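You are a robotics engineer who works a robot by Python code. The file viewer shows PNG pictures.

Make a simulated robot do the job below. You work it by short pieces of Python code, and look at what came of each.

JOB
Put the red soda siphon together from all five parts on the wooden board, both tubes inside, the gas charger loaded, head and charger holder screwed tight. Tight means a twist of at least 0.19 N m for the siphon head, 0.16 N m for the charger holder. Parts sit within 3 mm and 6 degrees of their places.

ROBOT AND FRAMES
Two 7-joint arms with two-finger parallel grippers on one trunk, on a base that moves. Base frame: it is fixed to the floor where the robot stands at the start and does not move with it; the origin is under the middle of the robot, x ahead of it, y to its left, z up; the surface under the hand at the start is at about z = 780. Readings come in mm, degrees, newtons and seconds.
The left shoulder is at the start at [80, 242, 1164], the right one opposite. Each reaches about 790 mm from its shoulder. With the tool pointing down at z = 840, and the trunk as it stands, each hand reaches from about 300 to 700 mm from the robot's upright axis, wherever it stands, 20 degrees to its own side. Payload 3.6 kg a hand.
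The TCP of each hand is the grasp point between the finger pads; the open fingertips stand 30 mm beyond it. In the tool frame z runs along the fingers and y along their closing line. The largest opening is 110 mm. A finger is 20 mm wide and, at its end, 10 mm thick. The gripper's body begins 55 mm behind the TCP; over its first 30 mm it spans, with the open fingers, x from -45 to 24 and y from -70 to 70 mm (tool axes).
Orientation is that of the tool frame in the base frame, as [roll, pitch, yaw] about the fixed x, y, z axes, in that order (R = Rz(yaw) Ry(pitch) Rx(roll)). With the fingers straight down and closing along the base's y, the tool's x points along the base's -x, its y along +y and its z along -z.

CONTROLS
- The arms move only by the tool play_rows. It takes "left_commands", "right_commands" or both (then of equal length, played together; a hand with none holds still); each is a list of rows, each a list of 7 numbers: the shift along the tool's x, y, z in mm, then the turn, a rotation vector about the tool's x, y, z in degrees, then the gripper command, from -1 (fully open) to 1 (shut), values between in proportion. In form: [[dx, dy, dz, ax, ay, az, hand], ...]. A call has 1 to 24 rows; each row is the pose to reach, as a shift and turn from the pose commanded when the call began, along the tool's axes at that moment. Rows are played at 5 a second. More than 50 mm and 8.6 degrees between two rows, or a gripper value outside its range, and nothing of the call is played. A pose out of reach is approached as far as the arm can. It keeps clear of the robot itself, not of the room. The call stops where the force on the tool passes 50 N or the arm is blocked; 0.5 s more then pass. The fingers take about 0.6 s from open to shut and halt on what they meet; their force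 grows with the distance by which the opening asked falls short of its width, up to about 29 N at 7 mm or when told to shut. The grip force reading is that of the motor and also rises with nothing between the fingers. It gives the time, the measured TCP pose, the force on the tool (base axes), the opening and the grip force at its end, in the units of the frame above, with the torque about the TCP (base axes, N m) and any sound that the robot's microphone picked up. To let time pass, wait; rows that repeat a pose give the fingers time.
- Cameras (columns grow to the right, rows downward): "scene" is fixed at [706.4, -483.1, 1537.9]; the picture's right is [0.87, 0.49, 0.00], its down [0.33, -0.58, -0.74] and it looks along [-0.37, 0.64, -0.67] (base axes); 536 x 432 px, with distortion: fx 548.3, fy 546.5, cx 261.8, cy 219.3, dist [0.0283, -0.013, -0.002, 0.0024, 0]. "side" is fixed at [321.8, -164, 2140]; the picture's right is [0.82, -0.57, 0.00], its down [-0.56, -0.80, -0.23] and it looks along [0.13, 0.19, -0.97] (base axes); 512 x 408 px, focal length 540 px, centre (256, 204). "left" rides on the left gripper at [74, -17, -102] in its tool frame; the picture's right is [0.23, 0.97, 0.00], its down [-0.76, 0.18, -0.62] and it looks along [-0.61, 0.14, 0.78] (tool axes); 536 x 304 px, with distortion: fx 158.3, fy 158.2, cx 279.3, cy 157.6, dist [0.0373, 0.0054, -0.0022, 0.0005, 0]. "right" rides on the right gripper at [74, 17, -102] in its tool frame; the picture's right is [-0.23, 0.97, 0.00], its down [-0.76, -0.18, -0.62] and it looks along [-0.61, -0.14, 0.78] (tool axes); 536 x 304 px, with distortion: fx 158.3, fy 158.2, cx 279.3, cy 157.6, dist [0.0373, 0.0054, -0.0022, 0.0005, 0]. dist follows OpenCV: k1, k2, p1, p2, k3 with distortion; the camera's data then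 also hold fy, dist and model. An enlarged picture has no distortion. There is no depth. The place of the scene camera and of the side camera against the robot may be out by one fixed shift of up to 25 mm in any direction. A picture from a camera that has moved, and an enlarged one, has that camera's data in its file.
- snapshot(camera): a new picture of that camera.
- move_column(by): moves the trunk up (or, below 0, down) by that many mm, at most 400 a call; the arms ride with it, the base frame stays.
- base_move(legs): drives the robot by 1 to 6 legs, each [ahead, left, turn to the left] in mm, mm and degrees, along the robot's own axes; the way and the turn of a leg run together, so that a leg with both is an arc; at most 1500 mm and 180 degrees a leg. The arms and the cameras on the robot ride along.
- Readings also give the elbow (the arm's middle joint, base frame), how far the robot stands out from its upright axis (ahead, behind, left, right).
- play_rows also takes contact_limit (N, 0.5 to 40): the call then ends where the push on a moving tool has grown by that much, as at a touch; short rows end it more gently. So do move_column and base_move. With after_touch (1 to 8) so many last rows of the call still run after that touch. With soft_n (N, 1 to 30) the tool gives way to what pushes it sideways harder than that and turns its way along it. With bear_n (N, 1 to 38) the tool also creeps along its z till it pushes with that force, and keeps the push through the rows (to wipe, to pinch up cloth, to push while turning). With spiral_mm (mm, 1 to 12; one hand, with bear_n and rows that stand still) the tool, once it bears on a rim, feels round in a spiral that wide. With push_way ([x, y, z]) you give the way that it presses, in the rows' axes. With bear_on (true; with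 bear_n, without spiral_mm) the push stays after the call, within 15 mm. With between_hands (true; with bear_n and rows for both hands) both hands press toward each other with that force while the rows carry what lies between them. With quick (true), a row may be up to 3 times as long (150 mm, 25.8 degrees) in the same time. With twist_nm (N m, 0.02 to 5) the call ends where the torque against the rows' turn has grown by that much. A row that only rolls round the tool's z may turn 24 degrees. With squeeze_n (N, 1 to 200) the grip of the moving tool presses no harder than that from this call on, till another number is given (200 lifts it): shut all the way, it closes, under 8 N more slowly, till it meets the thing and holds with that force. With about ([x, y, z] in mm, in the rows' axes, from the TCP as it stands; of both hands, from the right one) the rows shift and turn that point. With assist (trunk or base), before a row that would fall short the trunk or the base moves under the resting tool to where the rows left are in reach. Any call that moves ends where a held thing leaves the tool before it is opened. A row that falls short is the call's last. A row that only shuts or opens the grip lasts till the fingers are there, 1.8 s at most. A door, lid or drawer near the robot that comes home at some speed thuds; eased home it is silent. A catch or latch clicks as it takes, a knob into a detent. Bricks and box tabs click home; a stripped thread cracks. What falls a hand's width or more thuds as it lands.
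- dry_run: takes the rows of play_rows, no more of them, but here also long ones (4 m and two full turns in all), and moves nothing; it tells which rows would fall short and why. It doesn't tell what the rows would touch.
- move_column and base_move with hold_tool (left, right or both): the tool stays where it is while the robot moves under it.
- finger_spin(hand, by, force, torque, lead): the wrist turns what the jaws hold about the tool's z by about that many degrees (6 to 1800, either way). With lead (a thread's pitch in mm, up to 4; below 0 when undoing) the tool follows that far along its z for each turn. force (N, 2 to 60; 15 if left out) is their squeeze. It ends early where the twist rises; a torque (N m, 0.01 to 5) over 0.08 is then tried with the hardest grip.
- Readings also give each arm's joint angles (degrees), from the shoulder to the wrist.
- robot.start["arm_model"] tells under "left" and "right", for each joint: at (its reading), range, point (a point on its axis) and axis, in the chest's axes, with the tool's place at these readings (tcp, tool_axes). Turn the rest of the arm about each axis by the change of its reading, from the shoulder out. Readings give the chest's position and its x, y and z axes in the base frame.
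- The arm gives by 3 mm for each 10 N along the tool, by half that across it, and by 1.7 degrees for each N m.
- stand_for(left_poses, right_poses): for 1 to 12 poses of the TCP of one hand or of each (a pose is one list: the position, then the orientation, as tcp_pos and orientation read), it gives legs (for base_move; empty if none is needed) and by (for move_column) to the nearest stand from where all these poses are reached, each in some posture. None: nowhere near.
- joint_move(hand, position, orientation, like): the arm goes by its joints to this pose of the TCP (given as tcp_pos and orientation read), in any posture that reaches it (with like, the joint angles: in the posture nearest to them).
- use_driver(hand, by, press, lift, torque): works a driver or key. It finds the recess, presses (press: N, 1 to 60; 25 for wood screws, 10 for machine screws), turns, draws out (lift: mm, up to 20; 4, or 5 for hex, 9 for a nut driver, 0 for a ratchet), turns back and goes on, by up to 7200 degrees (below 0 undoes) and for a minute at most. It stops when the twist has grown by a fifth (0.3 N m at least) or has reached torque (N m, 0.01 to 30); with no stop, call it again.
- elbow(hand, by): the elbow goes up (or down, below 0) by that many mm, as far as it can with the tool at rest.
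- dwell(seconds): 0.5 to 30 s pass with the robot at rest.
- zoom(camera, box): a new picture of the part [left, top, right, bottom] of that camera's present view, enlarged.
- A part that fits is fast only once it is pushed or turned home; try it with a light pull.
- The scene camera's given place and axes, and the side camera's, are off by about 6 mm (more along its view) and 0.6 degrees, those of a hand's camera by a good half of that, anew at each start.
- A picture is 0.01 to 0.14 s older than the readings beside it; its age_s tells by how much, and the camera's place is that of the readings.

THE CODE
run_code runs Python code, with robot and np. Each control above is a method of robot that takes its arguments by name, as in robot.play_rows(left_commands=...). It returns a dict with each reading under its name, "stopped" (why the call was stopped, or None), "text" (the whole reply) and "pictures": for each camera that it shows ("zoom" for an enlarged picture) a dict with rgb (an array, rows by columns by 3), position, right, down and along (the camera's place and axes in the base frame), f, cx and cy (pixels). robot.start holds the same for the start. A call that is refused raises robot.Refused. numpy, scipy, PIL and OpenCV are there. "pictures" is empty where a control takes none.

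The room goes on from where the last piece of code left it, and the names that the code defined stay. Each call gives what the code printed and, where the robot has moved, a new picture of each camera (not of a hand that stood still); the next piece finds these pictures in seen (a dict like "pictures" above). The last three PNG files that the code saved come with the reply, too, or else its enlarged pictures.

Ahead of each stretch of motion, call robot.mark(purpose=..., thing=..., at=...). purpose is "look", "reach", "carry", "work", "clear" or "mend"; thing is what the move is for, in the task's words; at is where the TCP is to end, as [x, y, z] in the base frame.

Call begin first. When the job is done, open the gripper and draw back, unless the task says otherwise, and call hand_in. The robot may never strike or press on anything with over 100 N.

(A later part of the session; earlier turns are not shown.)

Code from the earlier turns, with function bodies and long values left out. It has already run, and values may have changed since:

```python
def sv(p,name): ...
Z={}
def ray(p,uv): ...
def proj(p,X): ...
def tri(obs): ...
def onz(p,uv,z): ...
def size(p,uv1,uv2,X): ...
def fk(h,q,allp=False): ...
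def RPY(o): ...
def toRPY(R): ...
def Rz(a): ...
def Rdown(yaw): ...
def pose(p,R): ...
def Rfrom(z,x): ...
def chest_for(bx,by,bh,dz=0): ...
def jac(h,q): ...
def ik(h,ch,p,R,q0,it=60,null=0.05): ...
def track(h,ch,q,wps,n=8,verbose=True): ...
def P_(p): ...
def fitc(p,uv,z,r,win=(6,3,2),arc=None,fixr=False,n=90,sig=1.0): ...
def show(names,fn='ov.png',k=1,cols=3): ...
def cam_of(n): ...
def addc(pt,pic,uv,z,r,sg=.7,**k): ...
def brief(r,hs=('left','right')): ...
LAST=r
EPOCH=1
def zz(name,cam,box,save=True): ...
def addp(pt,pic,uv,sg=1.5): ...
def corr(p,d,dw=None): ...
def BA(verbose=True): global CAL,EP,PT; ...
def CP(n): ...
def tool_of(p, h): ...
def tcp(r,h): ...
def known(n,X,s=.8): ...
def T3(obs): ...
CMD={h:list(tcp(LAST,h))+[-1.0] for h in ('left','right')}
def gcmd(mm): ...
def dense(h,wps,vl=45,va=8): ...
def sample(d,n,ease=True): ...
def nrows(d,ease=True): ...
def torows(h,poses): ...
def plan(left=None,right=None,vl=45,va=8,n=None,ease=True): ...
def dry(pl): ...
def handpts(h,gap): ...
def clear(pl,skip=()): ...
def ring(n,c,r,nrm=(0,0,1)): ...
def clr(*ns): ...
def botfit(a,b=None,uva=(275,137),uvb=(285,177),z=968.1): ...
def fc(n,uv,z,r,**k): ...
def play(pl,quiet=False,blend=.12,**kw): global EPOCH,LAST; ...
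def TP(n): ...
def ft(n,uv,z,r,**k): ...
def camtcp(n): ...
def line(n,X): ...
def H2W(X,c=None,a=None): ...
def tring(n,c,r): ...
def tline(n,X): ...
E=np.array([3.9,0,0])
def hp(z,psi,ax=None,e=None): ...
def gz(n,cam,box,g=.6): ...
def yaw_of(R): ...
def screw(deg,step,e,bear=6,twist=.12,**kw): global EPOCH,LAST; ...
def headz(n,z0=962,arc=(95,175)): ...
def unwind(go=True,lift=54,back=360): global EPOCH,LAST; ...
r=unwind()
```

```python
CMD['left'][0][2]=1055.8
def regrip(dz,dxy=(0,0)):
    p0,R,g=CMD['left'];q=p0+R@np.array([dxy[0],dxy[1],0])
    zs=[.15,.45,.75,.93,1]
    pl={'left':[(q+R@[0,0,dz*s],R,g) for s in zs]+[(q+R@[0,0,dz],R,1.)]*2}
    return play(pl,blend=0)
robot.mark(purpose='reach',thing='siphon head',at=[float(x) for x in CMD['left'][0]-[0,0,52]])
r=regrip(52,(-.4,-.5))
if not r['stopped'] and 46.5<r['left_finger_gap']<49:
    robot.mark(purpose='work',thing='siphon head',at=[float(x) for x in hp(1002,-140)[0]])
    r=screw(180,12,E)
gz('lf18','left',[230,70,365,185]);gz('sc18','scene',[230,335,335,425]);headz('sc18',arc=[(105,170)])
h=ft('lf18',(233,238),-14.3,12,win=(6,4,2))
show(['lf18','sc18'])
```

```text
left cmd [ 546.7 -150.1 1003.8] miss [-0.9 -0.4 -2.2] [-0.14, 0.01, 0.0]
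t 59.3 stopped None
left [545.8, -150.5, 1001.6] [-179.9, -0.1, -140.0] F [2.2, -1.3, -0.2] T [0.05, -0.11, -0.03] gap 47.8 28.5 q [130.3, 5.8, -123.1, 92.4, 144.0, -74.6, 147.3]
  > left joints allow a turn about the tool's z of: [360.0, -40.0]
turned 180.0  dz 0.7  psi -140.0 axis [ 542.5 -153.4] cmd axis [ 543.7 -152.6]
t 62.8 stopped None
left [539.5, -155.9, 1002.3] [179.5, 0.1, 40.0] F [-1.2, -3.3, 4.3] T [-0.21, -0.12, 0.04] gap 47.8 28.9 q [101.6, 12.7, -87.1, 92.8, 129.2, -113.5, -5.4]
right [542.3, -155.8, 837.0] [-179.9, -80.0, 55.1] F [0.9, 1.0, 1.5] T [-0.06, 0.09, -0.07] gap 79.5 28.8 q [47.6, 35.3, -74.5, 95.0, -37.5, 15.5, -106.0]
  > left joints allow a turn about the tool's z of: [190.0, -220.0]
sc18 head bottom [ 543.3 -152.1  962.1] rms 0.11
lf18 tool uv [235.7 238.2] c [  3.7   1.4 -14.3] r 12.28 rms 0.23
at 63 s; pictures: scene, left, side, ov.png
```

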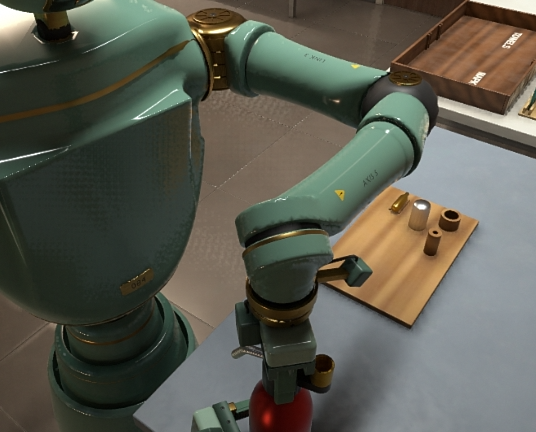

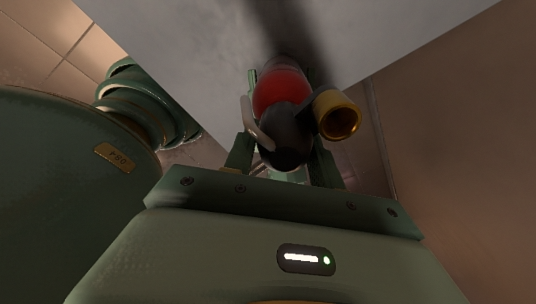

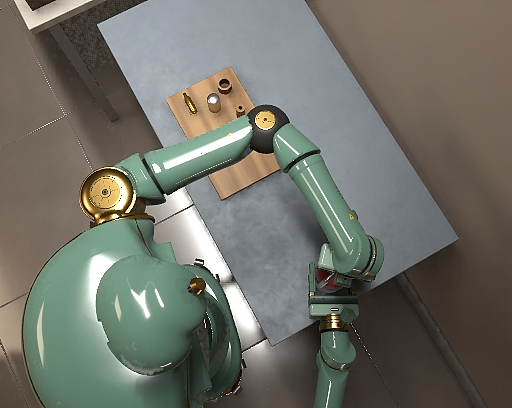

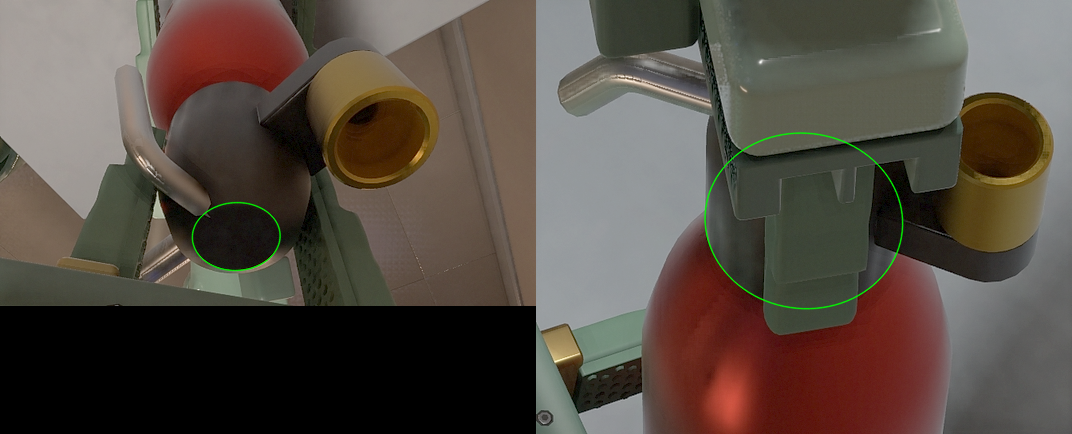

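```python
robot.mark(purpose='work',thing='siphon head',at=[float(x) for x in hp(1000,-320)[0]])
r=screw(180,12,E)
gz('lf19','left',[230,70,365,185]);gz('sc19','scene',[230,335,335,425]);headz('sc19',arc=(95,125))
h=ft('lf19',(233,238),-14.3,12,win=(6,4,2))
show(['lf19','sc19'])
```

```text
turned 180.0  dz -3.0  psi 40.0 axis [ 543.5 -153.1] cmd axis [ 543.7 -152.6]
t 66.3 stopped None
left [546.5, -150.6, 999.3] [180.0, -0.2, -140.0] F [0.6, -1.2, 5.2] T [0.05, 0.07, 0.08] gap 47.8 29.4 q [79.5, 6.9, -59.4, 92.0, 139.2, -159.8, -158.0]
right [542.1, -156.1, 836.8] [180.0, -80.0, 55.1] F [-0.3, 1.0, 0.0] T [0.01, -0.01, -0.03] gap 79.5 29.0 q [47.1, 35.3, -74.0, 94.9, -37.5, 16.0, -106.5]
  > left joints allow a turn about the tool's z of: [10.0, -360.0]
sc19 head bottom [ 542.6 -152.4  959.4] rms 0.09
lf19 tool uv [235.6 238.6] c [  3.6   1.4 -14.3] r 12.27 rms 0.22
at 66 s; pictures: scene, left, side, ov.png
```

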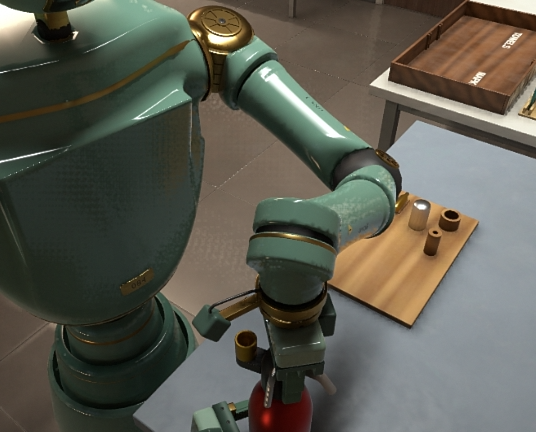

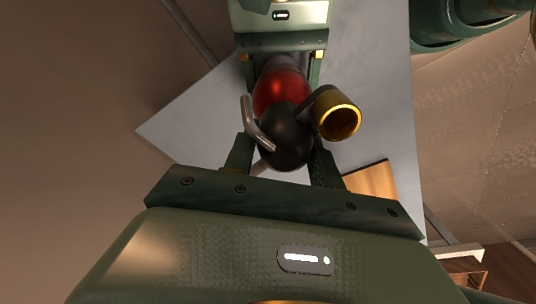

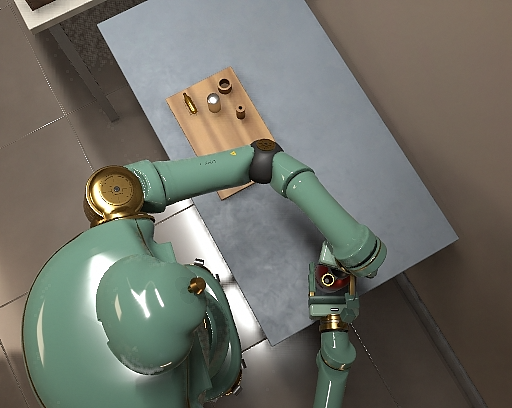

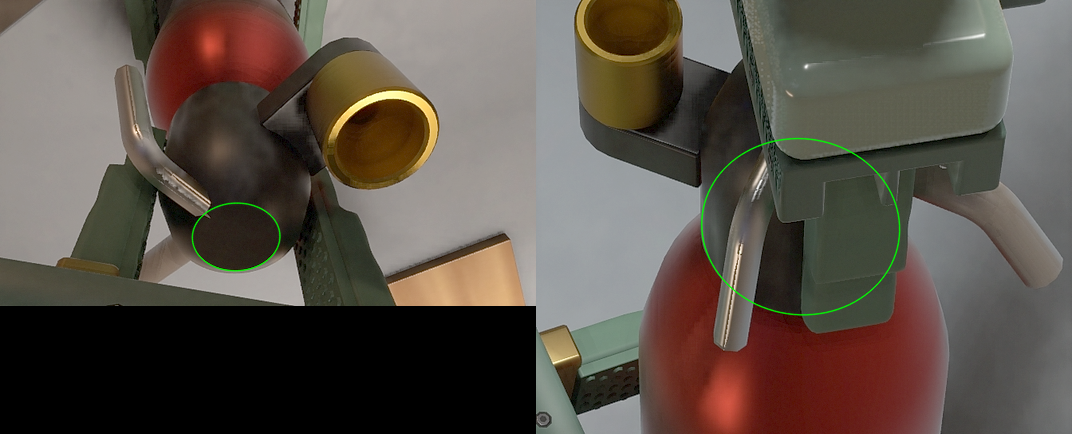

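```python
robot.mark(purpose='reach',thing='siphon head (new grip for the next stroke)',at=[float(x) for x in CMD['left'][0]])
r=unwind()
if r:
    CMD['left'][0][2]=r['left_tcp_pos'][2]
    gz('lf20','left',[225,60,345,160]);gz('sc20','scene',[230,325,335,425])
    s=ft('lf20',(376,112),34,10.2,win=(8,4,2));h=ft('lf20',(260,204),37.3,12,win=(6,4,2))
    print(np.degrees(np.arctan2(*(s['c']-h['c'])[1::-1])),np.linalg.norm((s['c']-h['c'])[:2]))
    headz('sc20',arc=(60,120))
    show(['lf20','sc20'])
```

```text
every row is in reach
t 71.6 stopped None
left [546.3, -148.2, 1052.7] [179.6, 0.2, -139.5] F [-0.7, 2.8, 5.5] T [0.21, 0.22, -0.08] gap 59.3 1.9 q [134.7, 6.8, -119.8, 90.2, 151.3, -83.0, 148.4]
right [542.0, -156.4, 836.8] [-179.2, -80.1, 54.6] F [0.6, -2.5, -1.1] T [0.08, -0.01, 0.07] gap 79.4 28.8 q [47.5, 35.5, -74.3, 95.3, -37.4, 15.8, -106.1]
  > left joints allow a turn about the tool's z of: [360.0, -40.0]
lf20 tool uv [374.1 114.9] c [39.4 24.2 34. ] r 9.45 rms 0.75
lf20 tool uv [256.8 199.3] c [ 4.8 -1.4 37.3] r 12.20 rms 0.23
36.44950060794171 43.07568042041447
sc20 head bottom [ 541.7 -152.9  960.3] rms 0.28
at 72 s; pictures: scene, left, side, ov.png
```

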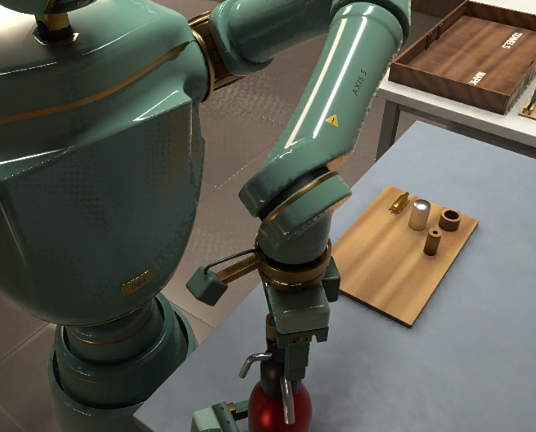

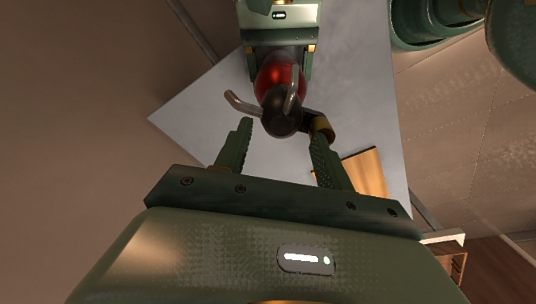

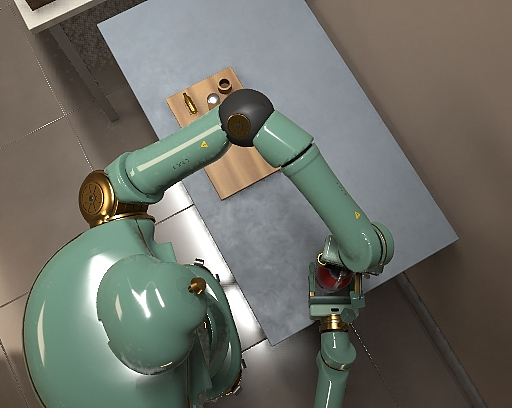

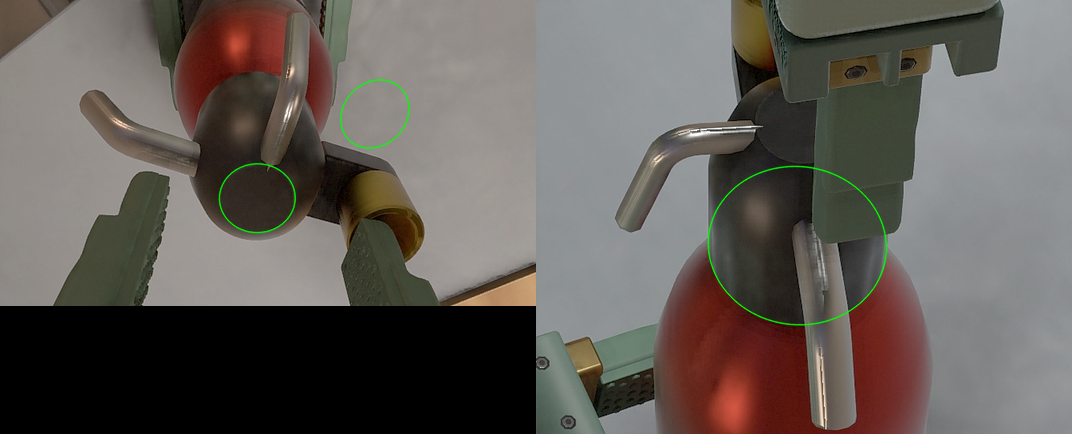

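```python
c=np.array([542.0,-152.6])
def az(X): return np.degrees(np.arctan2(X[1]-c[1],X[0]-c[0]))
for n,lv,sp in (('sc17',(202,345),(485,288)),('sc20',(93,222),(297,418))):
    a=onz(CP(n),lv,980);b=onz(CP(n),sp,978.5);print(n,'lever',az(a),np.linalg.norm(a[:2]-c),'spout',az(b),np.linalg.norm(b[:2]-c))
d=((az(onz(CP('sc20'),(93,222),980))-az(onz(CP('sc17'),(202,345),980)))+(az(onz(CP('sc20'),(297,418),978.5))-az(onz(CP('sc17'),(485,288),978.5))))/2
d=(d+180)%360-180;print('head turned (mod 360)',d)
AX=np.array([543.3,-152.6]);p0,R,g=CMD['left'];p0=p0.copy();psi=yaw_of(R)+d;print(psi)
CMD['left'][0][2]-=1.5
pl=plan(left=[(p0+[0,0,13],R,g),(*hp(1066,psi),g)],vl=10)
robot.mark(purpose='mend',thing='siphon head',at=[float(x) for x in hp(1002,psi)[0]])
r=play(pl)
gz('lf21','left',[225,60,345,160]);gz('sc21','scene',[230,325,335,425])
s=ft('lf21',(372,102),45,10.2,win=(10,5,3,2));h=ft('lf21',(260,188),48.3,12,win=(8,4,2))
print(np.degrees(np.arctan2(*(s['c']-h['c'])[1::-1])),np.linalg.norm((s['c']-h['c'])[:2]))
headz('sc21',arc=(60,120))
show(['lf21','sc21'])
```

```text
sc17 lever -82.1244486147795 44.3854914161414 spout 6.7666847937453385 61.4044435407767
sc20 lever -142.389903597537 45.56731026121052 spout -53.68301756818567 60.16204110553517
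head turned (mod 360) -60.35757867234426
-20.35757867234426
left cmd [ 546.8 -154.1 1066. ] miss [-1.1 -1.  -0.4] [-0.12, 0.26, 0.26]
t 74.0 stopped None
left [545.9, -155.0, 1065.6] [-179.8, -0.2, 159.9] F [-0.1, 0.8, -0.5] T [-0.01, 0.0, 0.01] gap 58.6 0.0 q [124.6, 10.9, -104.4, 89.0, 145.0, -98.2, 99.9]
  > left joints allow a turn about the tool's z of: [320.0, -90.0]
lf21 tool uv [366.4 104.5] c [38.9 24.2 45. ] r 10.42 rms 0.16
lf21 tool uv [258.1 192.1] c [ 2.  -0.2 48.3] r 12.09 rms 0.20
33.5069609448943 44.19084268067578
sc21 head bottom [ 541.8 -152.9  960.8] rms 0.42
at 74 s; pictures: scene, left, side, ov.png
```

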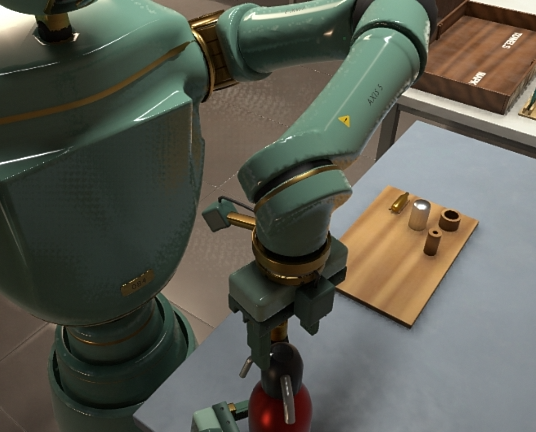

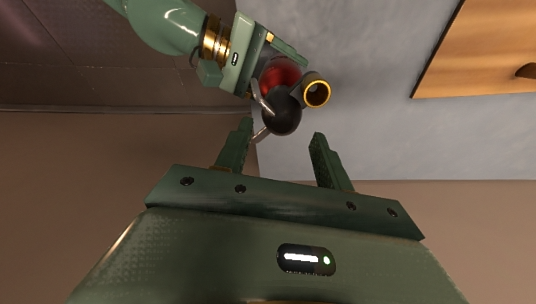

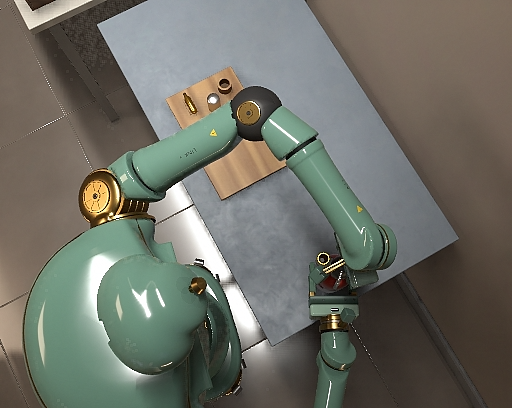

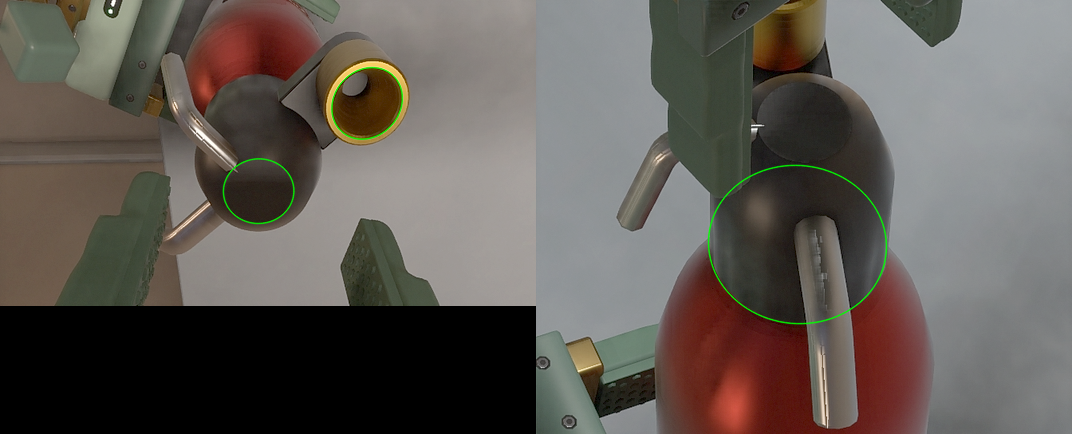

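```python
robot.mark(purpose='mend',thing='siphon head',at=[float(x) for x in CMD['left'][0]-[0,0,63]])
r=regrip(63,(-1.8,-1.0))
if not r['stopped'] and 46.5<r['left_finger_gap']<49:
    robot.mark(purpose='work',thing='siphon head',at=[float(x) for x in hp(1000,-325)[0]])
    r=screw(305,13,E)
gz('lf22','left',[230,70,365,185]);gz('sc22','scene',[230,335,335,425]);headz('sc22',arc=(95,125))
h=ft('lf22',(233,238),-14.3,12,win=(6,4,2))
show(['lf22','sc22'])
```

```text
left cmd [ 548.1 -155.7 1003. ] miss [-0.4 -0.2 -0.2] [-0.14, 0.13, 0.33]
t 76.0 stopped None
left [547.7, -155.9, 1002.8] [-179.8, -0.1, 160.0] F [0.7, -1.2, 2.1] T [0.05, 0.03, 0.0] gap 47.6 28.8 q [117.8, 10.8, -106.9, 91.0, 135.3, -91.6, 99.8]
  > left joints allow a turn about the tool's z of: [310.0, -100.0]
turned 305.5  dz -3.5  psi 34.5 axis [ 542.3 -153.1] cmd axis [ 544.5 -154.3]
t 81.3 stopped None
left [545.5, -150.9, 999.3] [-180.0, -0.3, -145.5] F [-1.1, 0.0, 7.2] T [0.05, 0.0, 0.05] gap 47.6 29.5 q [78.7, 6.1, -57.9, 92.0, 142.5, -164.9, -159.2]
right [542.1, -156.2, 836.7] [-180.0, -80.2, 55.1] F [2.1, -0.8, -0.1] T [0.04, 0.01, 0.06] gap 79.4 28.9 q [47.4, 35.5, -74.2, 95.2, -37.5, 15.8, -106.2]
  > left joints allow a turn about the tool's z of: [10.0, -360.0]
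sc22 head bottom [ 542.  -152.7  958.8] rms 0.17
lf22 tool uv [235.1 238.7] c [  3.5   1.3 -14.3] r 12.27 rms 0.16
at 81 s; pictures: scene, left, side, ov.png
```

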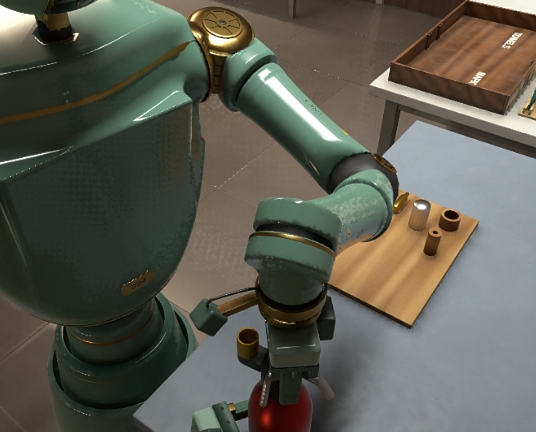

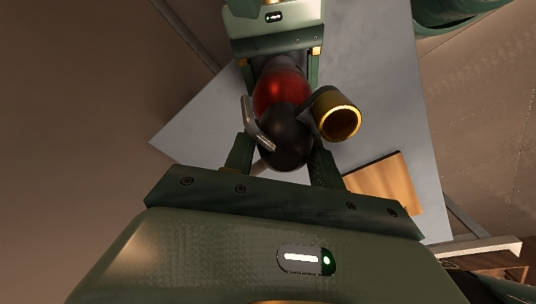

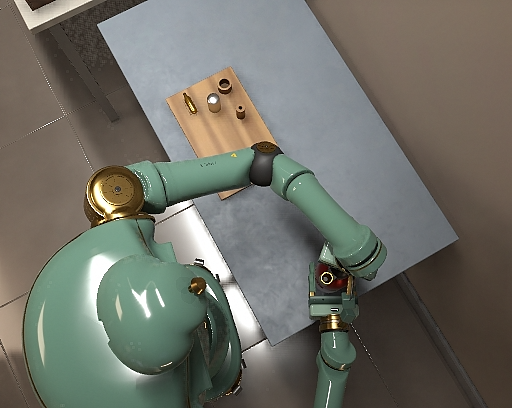

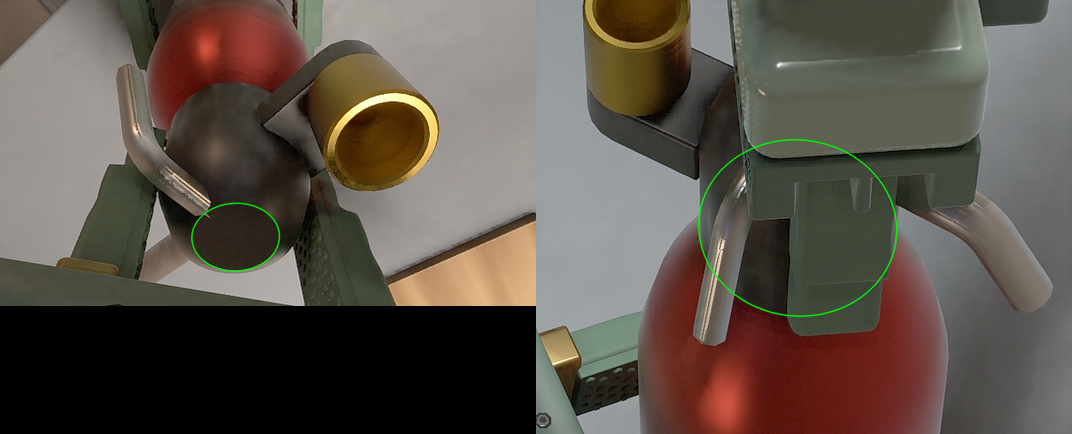

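```python
def unwind(go=True,lift=68,back=360):
    global LAST,EPOCH
    g=gcmd(59);n=int(np.ceil((back-6)/23))
    rows=[[0,0,0,0,0,0,g],[0,0,-1,0,0,0,g],[0,0,-30,0,0,0,g],[0,0,-lift+6,0,0,0,g],[0,0,-lift,0,0,0,g],[0,0,-lift,0,0,-6,g]]+[[0,0,-lift,0,0,-6-(back-6)*(i+1)/n,g] for i in range(n)]
    t=robot.dry_run(left_commands=rows)['text'];print(t)
    if go and 'every row' in t:
        r=robot.play_rows(left_commands=rows);LAST=r;EPOCH+=1;brief(r)
        p,R,_=CMD['left'];CMD['left']=[np.array(r['left_tcp_pos']),R@Rz(-back),g]
        return r
robot.mark(purpose='reach',thing='siphon head (new grip for the next stroke)',at=[float(x) for x in CMD['left'][0]])
r=unwind()
if r:
    gz('lf23','left',[225,60,345,160]);gz('sc23','scene',[230,325,335,425])
    s=ft('lf23',(366,104),47.5,10.2,win=(8,4,2));h=ft('lf23',(258,190),50.8,12,win=(6,4,2))
    print(np.degrees(np.arctan2(*(s['c']-h['c'])[1::-1])),np.linalg.norm((s['c']-h['c'])[:2]))
    headz('sc23',arc=(60,120))
    show(['lf23','sc23'])
```

```text
every row is in reach
t 87.3 stopped None
left [546.5, -152.2, 1065.2] [179.7, 0.0, -144.9] F [-0.5, -0.9, 0.6] T [-0.02, -0.03, -0.03] gap 58.3 0.0 q [134.3, 7.6, -117.3, 89.3, 151.6, -86.0, 144.4]
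right [542.4, -156.5, 836.7] [-179.9, -80.2, 55.0] F [1.0, -0.2, 0.7] T [0.02, 0.07, 0.0] gap 79.4 28.8 q [47.6, 35.5, -74.4, 95.3, -37.5, 15.7, -106.0]
  > left joints allow a turn about the tool's z of: [360.0, -40.0]
lf23 tool uv [370.3  98.2] c [40.2 25.4 47.5] r 10.39 rms 0.20
lf23 tool uv [260.6 185.2] c [ 3.5  0.4 50.8] r 12.07 rms 0.45
34.31913435565944 44.44843534302728
sc23 head bottom [ 542.3 -152.6  958.2] rms 0.26
at 87 s; pictures: scene, left, side, ov.png
```

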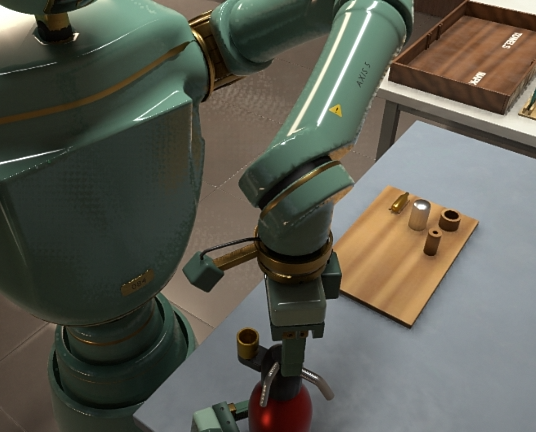

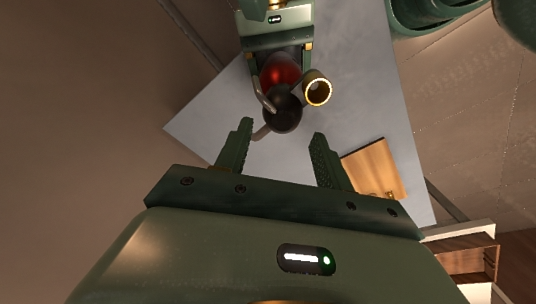

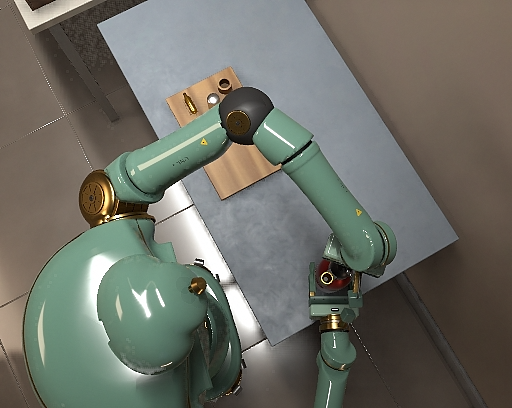

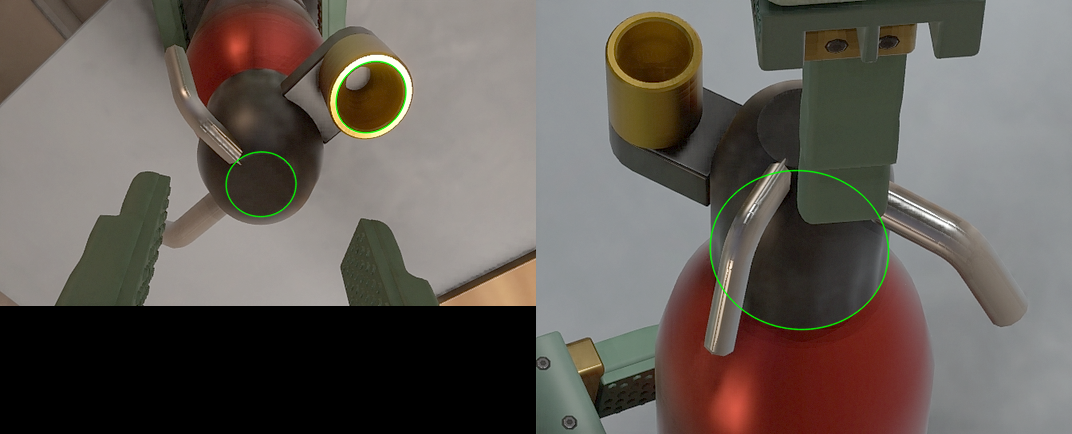

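```python
def regrip(dz,dxy=(0,0),da=0):
    p0,R,g=CMD['left'];q=p0+R@np.array([dxy[0],dxy[1],0]);R2=R@Rz(da)
    zs=[.15,.45,.75,.93,1]
    pl={'left':[(q+R@[0,0,dz*s],R2,g) for s in zs]+[(q+R@[0,0,dz],R2,1.)]*2}
    return play(pl,blend=0)
robot.mark(purpose='reach',thing='siphon head',at=[float(x) for x in CMD['left'][0]-[0,0,65]])
r=regrip(65,(-.4,-.4),1.2)
if not r['stopped'] and 46.5<r['left_finger_gap']<49:
    robot.mark(purpose='work',thing='siphon head',at=[float(x) for x in hp(998,-150)[0]])
    r=screw(192,8,E)
gz('lf24','left',[230,70,365,185]);gz('sc24','scene',[230,335,335,425])
h=ft('lf24',(233,238),-14.3,12,win=(6,4,2))
show(['lf24','sc24'])
```

```text
left cmd [ 547.  -152.3 1000.2] miss [-0.5  0.5  1.4] [0.01, -0.03, 0.43]
t 89.3 stopped None
left [546.5, -151.8, 1001.6] [180.0, 0.0, -146.1] F [-1.2, 0.3, 0.5] T [-0.16, 0.05, 0.01] gap 47.5 28.9 q [127.8, 6.8, -119.9, 91.9, 141.8, -78.0, 144.0]
  > left joints allow a turn about the tool's z of: [360.0, -50.0]
turned 192.1  dz -3.1  psi -158.2 axis [ 542.9 -154.5] cmd axis [ 543.8 -154.5]
t 94.5 stopped None
left [539.3, -155.9, 998.5] [-179.9, 0.0, 21.8] F [-2.4, 1.3, 5.5] T [0.14, -0.06, 0.06] gap 47.5 28.2 q [98.3, 12.0, -83.1, 92.2, 129.6, -119.4, -20.4]
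right [542.4, -156.3, 836.8] [-179.2, -80.0, 54.2] F [2.2, -0.3, -0.6] T [0.0, 0.19, -0.05] gap 79.4 29.0 q [47.6, 35.5, -74.4, 95.3, -37.4, 15.6, -105.9]
  > left joints allow a turn about the tool's z of: [180.0, -240.0]
lf24 tool uv [234.3 237.2] c [  4.    0.9 -14.3] r 12.11 rms 0.19
at 94 s; pictures: scene, left, side, ov.png
```

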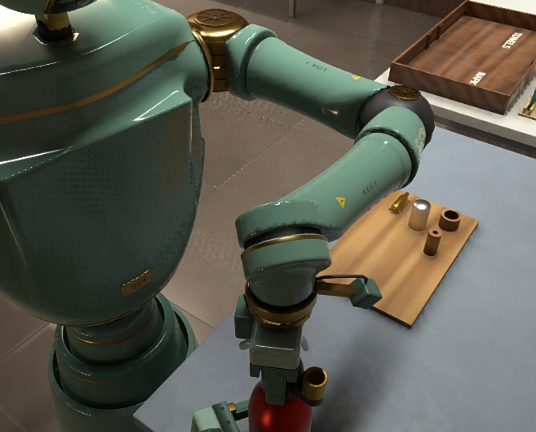

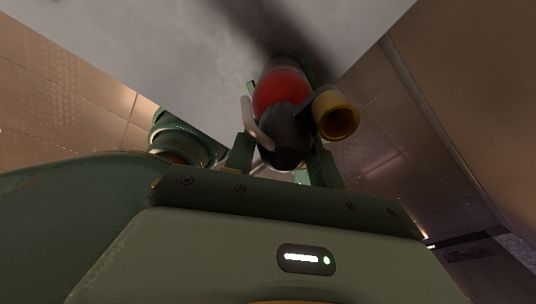

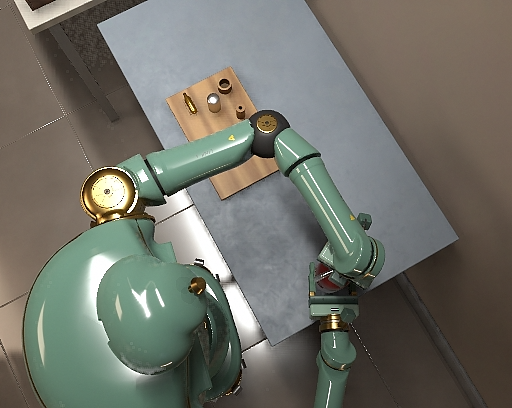

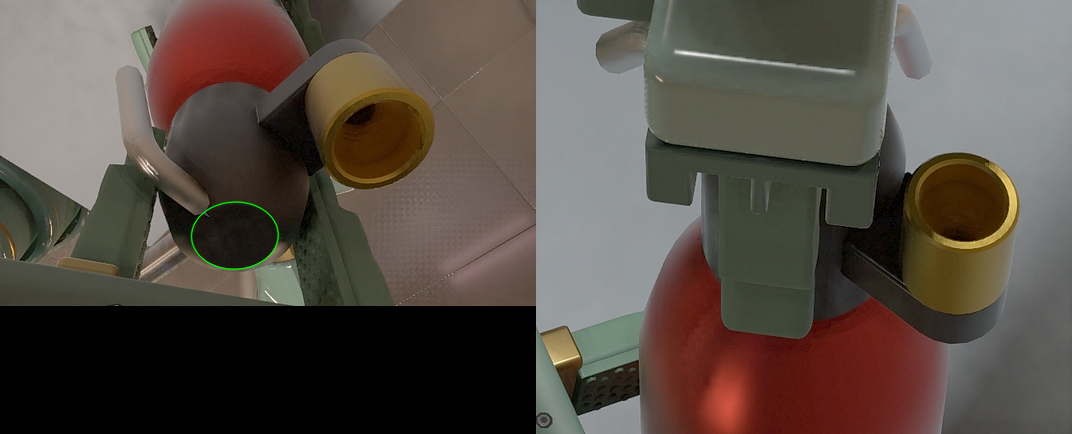

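```python
robot.mark(purpose='work',thing='siphon head',at=[float(x) for x in hp(997,-325)[0]])
r=screw(168,8,E)
gz('lf25','left',[230,70,365,185]);gz('sc25','scene',[230,335,335,425])
h=ft('lf25',(233,238),-14.3,12,win=(6,4,2))
show(['lf25','sc25'])
```

```text
turned 168.5  dz -1.7  psi 33.3 axis [ 543.8 -153.9] cmd axis [ 543.8 -154.5]
t 99.1 stopped None
left [547.1, -151.8, 996.8] [-180.0, -0.1, -146.7] F [-2.3, 1.6, 4.6] T [0.05, 0.03, 0.02] gap 47.5 28.9 q [78.6, 6.1, -58.1, 91.9, 141.5, -164.0, -161.2]
right [542.3, -156.2, 836.7] [-179.8, -80.1, 55.0] F [1.4, -0.5, 0.0] T [0.02, 0.02, 0.01] gap 79.4 28.4 q [47.5, 35.5, -74.3, 95.2, -37.5, 15.7, -106.1]
  > left joints allow a turn about the tool's z of: [10.0, -360.0]
lf25 tool uv [234.5 237.4] c [  3.9   1.  -14.3] r 12.10 rms 0.11
at 99 s; pictures: scene, left, side, ov.png
```

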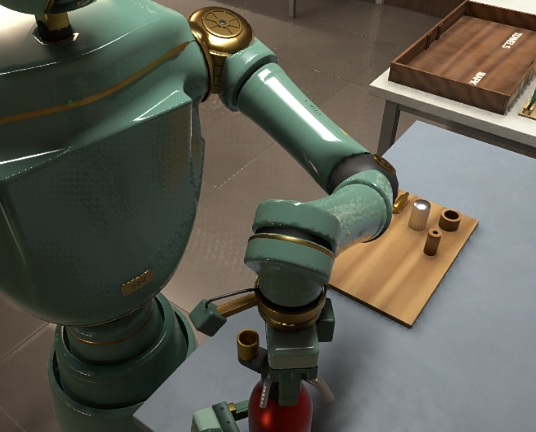

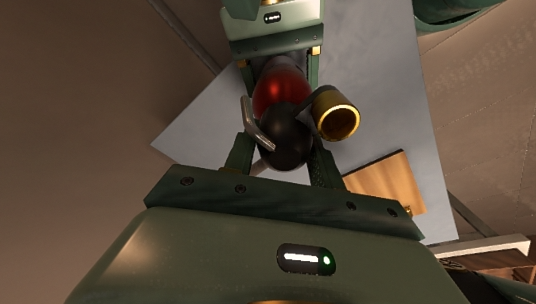

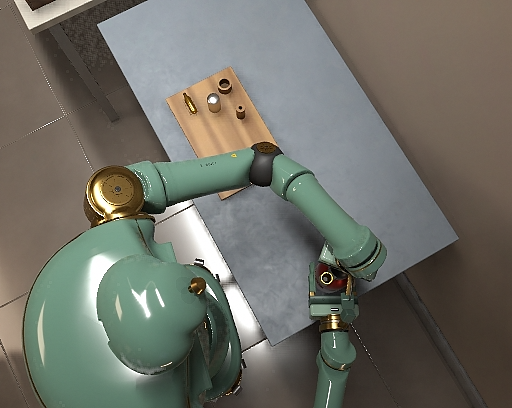

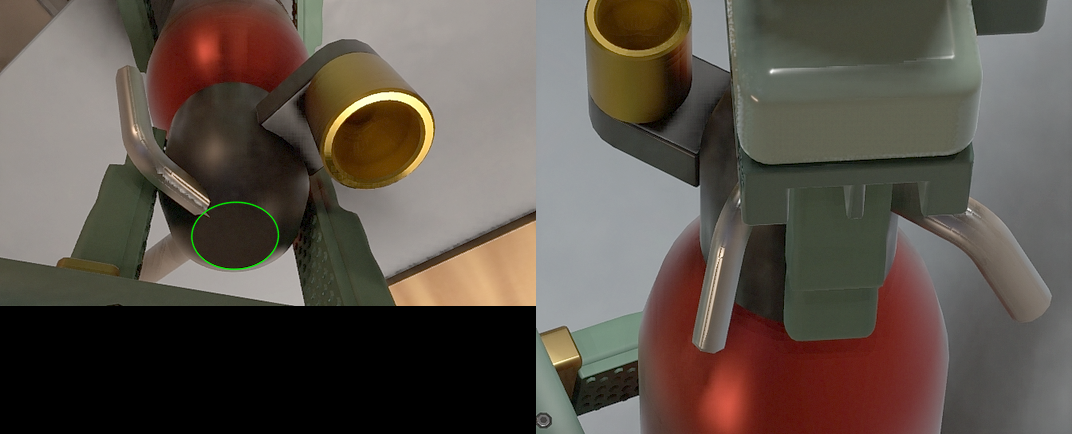

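```python
headz('sc25',z0=956,arc=(95,125))
robot.mark(purpose='reach',thing='siphon head (new grip for the next stroke)',at=[float(x) for x in CMD['left'][0]])
r=unwind()
if r:
    gz('lf26','left',[225,60,345,160]);gz('sc26','scene',[230,325,335,425])
    s=ft('lf26',(368,100),47.5,10.2,win=(8,4,2));h=ft('lf26',(259,187),50.8,12,win=(6,4,2))
    print(np.degrees(np.arctan2(*(s['c']-h['c'])[1::-1])),np.linalg.norm((s['c']-h['c'])[:2]))
    headz('sc26',z0=956,arc=(60,120))
    gz('rt26','right',[120,0,360,136])
    show(['lf26','sc26','rt26'])
```

```text
sc25 head bottom [ 542.2 -152.6  955.2] rms 0.13
every row is in reach
t 105.0 stopped None
left [547.6, -152.2, 1062.1] [179.9, -0.2, -146.5] F [-0.1, 0.3, 0.3] T [-0.05, -0.03, 0.02] gap 58.4 0.0 q [133.2, 7.6, -117.1, 89.0, 150.8, -85.9, 143.0]
right [542.3, -156.2, 836.7] [179.9, -80.0, 55.3] F [0.3, -0.6, 0.3] T [0.05, 0.0, 0.01] gap 79.2 28.8 q [47.1, 35.2, -74.0, 94.7, -37.6, 16.2, -106.6]
  > left joints allow a turn about the tool's z of: [360.0, -40.0]
lf26 tool uv [372.4  94.9] c [41.3 25.7 47.5] r 10.35 rms 0.22
lf26 tool uv [263.8 185.1] c [ 3.8  1.4 50.8] r 11.79 rms 0.40
32.923651342521765 44.60643154886969
sc26 head bottom [ 542.2 -152.7  955.4] rms 0.25
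at 105 s; pictures: scene, left, side, ov.png
```

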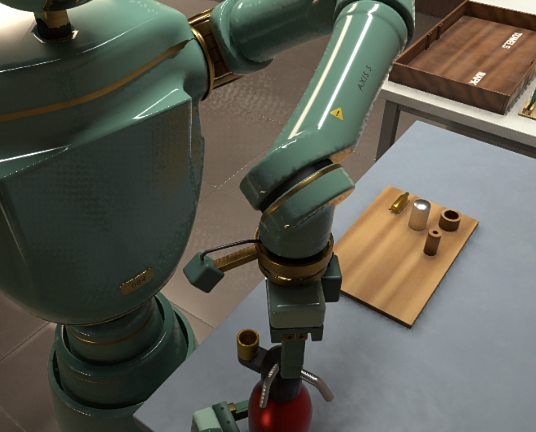

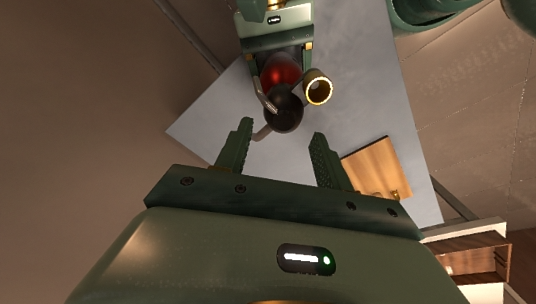

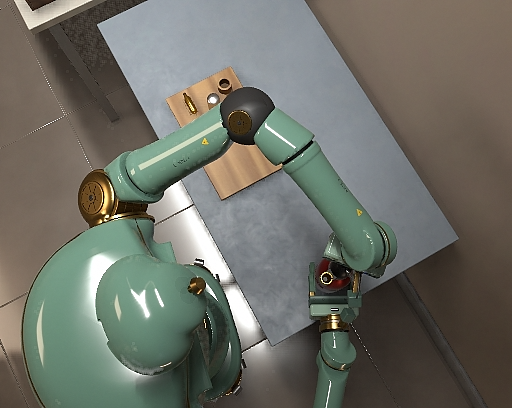

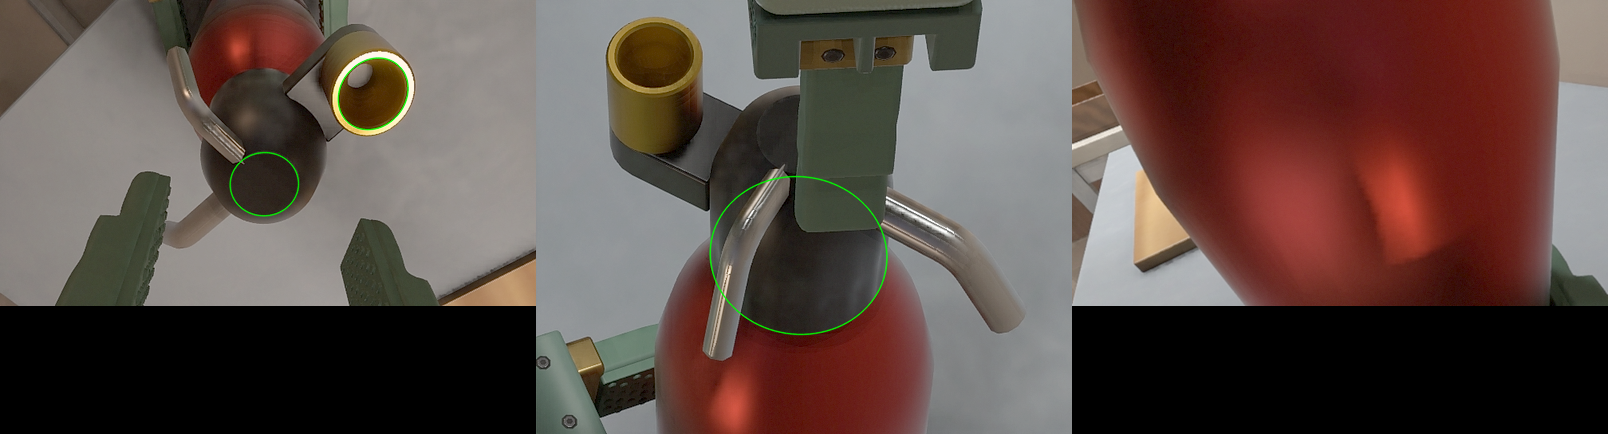

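```python
robot.mark(purpose='reach',thing='siphon head',at=[float(x) for x in CMD['left'][0]-[0,0,65]])
r=regrip(65,(.2,.8),0)
if not r['stopped'] and 46.5<r['left_finger_gap']<49:
    robot.mark(purpose='work',thing='siphon head',at=[float(x) for x in hp(995,-150)[0]])
    r=screw(168,7,E)
gz('lf27','left',[230,70,365,185]);gz('sc27','scene',[230,335,335,425])
h=ft('lf27',(233,238),-14.3,12,win=(6,4,2))
show(['lf27','sc27'])
```

```text
left cmd [ 547.  -151.7  997.1] miss [ 0.6 -0.3  1. ] [0.15, 0.3, 0.13]
t 107.2 stopped None
left [547.6, -152.0, 998.1] [179.7, -0.2, -146.4] F [-0.2, 0.5, -0.2] T [-0.04, -0.03, 0.01] gap 47.7 28.9 q [126.9, 6.8, -120.1, 91.5, 141.4, -77.9, 143.6]
  > left joints allow a turn about the tool's z of: [360.0, -50.0]
turned 57.5  dz 0.3  psi -23.9 axis [ 543.2 -154.3] cmd axis [ 543.7 -153.8]
t 109.6 stopped stopped in row 10 (left hand): the torque grew by the amount asked; the commanded pose is now the measured one
left [546.8, -155.9, 998.4] [179.9, 0.1, 156.1] F [-0.9, -0.1, 0.3] T [0.03, -0.04, -0.15] gap 47.7 29.4 q [117.4, 10.2, -107.9, 90.8, 134.6, -90.6, 95.5]
right [542.1, -156.0, 836.8] [179.5, -80.0, 55.9] F [0.5, 1.1, -0.1] T [-0.14, 0.09, 0.23] gap 79.2 28.7 q [47.4, 35.3, -74.3, 94.6, -37.7, 16.5, -106.5]
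  > left joints allow a turn about the tool's z of: [310.0, -110.0]
  > stopped in row 10 (left hand): the torque grew by the amount asked; the commanded pose is now the measured one
lf27 tool uv [235.3 236.2] c [  4.4   1.1 -14.3] r 12.04 rms 0.21
at 110 s; pictures: scene, left, side, ov.png
```

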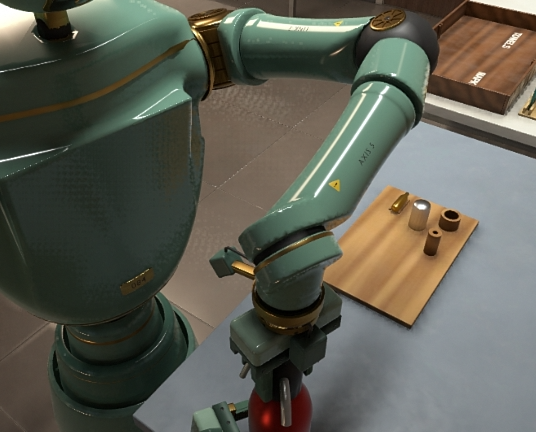

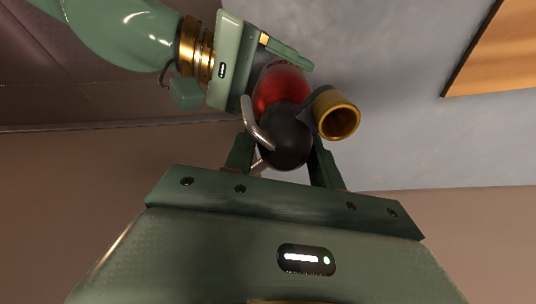

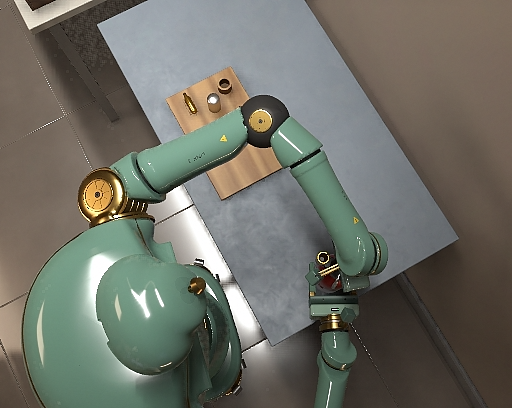

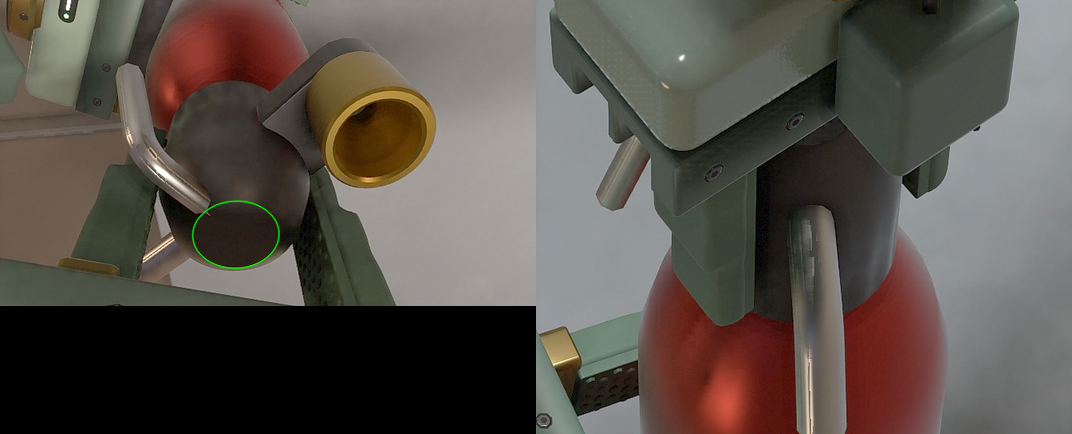

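```python
def nudge(deg,e,n=3,guard=.55):
    global LAST,EPOCH
    p0,R0c,g=CMD['left'];pm0,Rm0=tcp(LAST,'left')
    rows=[[0,0,0,0,0,float(deg*min(1,(i+1)/n)),1] for i in range(n+2)]
    kw={'about':[float(x) for x in e]} if np.linalg.norm(e)>0 else {}
    r=robot.play_rows(left_commands=rows,twist_nm=guard,**kw);LAST=r;EPOCH+=1
    R=R0c@Rz(deg);CMD['left']=[p0+R0c@e-R@e,R,1.]
    if r['stopped']: CMD['left']=[*tcp(r,'left'),1.]
    print('psi %.1f'%yaw_of(tcp(r,'left')[1]),'TL',r['left_ft_torque'],'TR',r['right_ft_torque'],'FL',r['left_wrist_force'],r['stopped'],[l for l in r['text'].split('\n') if 'sound' in l or 'hear' in l or 'mean' in l])
    return r
robot.mark(purpose='work',thing='siphon head',at=[float(x) for x in CMD['left'][0]])
for i in range(6):
    r=nudge(3,E)
    if r['stopped'] or (r['left_ft_torque'][2]-r['right_ft_torque'][2])/2>.27: break
print(r['text'])
```

```text
psi -26.6 TL [-0.25, 0.01, 0.17] TR [0.04, -0.13, -0.17] FL [1.4, -2.3, 1.6] None ['left_mean force: [0.42, -1.44, 1.7]', 'right_mean force: [-0.91, 0.66, 0.31]']
psi -29.0 TL [0.01, -0.04, 0.39] TR [-0.09, 0.06, -0.31] FL [1.2, -1.4, 1.9] None ['left_mean force: [0.78, -1.31, 2.22]', 'right_mean force: [-2.01, 1.25, 0.04]']
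time_s: 112.2
left_tcp_pos: [546.6, -156.4, 998.4]
left_orientation: [180.0, 0.0, 151.0]
left_wrist_force: [1.2, -1.4, 1.9]
left_mean force: [0.78, -1.31, 2.22]
left_ft_torque: [0.01, -0.04, 0.39]
left_finger_gap: 47.7
left_finger_force: 28.8
left_joint angles: [116.6, 10.4, -106.8, 90.8, 134.1, -91.6, 91.2]
left_elbow: [530.6, 125.9, 1246.9]
right_tcp_pos: [542.2, -156.2, 836.8]
right_orientation: [179.5, -79.8, 55.1]
right_wrist_force: [-1.6, 0.9, 0.0]
right_mean force: [-2.01, 1.25, 0.04]
right_ft_torque: [-0.09, 0.06, -0.31]
right_finger_gap: 79.2
right_finger_force: 29.0
right_joint angles: [47.0, 35.4, -74.3, 95.3, -37.4, 14.7, -105.9]
right_elbow: [211.7, -473.7, 953.9]
left joints allow a turn about the tool's z of: [300.0, -110.0]
trunk travel left (down, up): [-279.0, 484.0]
robot x, y, heading: [90.7, -21.0, -17.0]
stands out: [529.0, 324.0, 334.0, 472.0]
chest position: [147.6, -37.3, 1166.3]
chest axes: [[0.9425, -0.2895, -0.1671], [0.2937, 0.9559, 0.0002], [0.1597, -0.0492, 0.9859]]
at 112 s; pictures: scene, left, side
```

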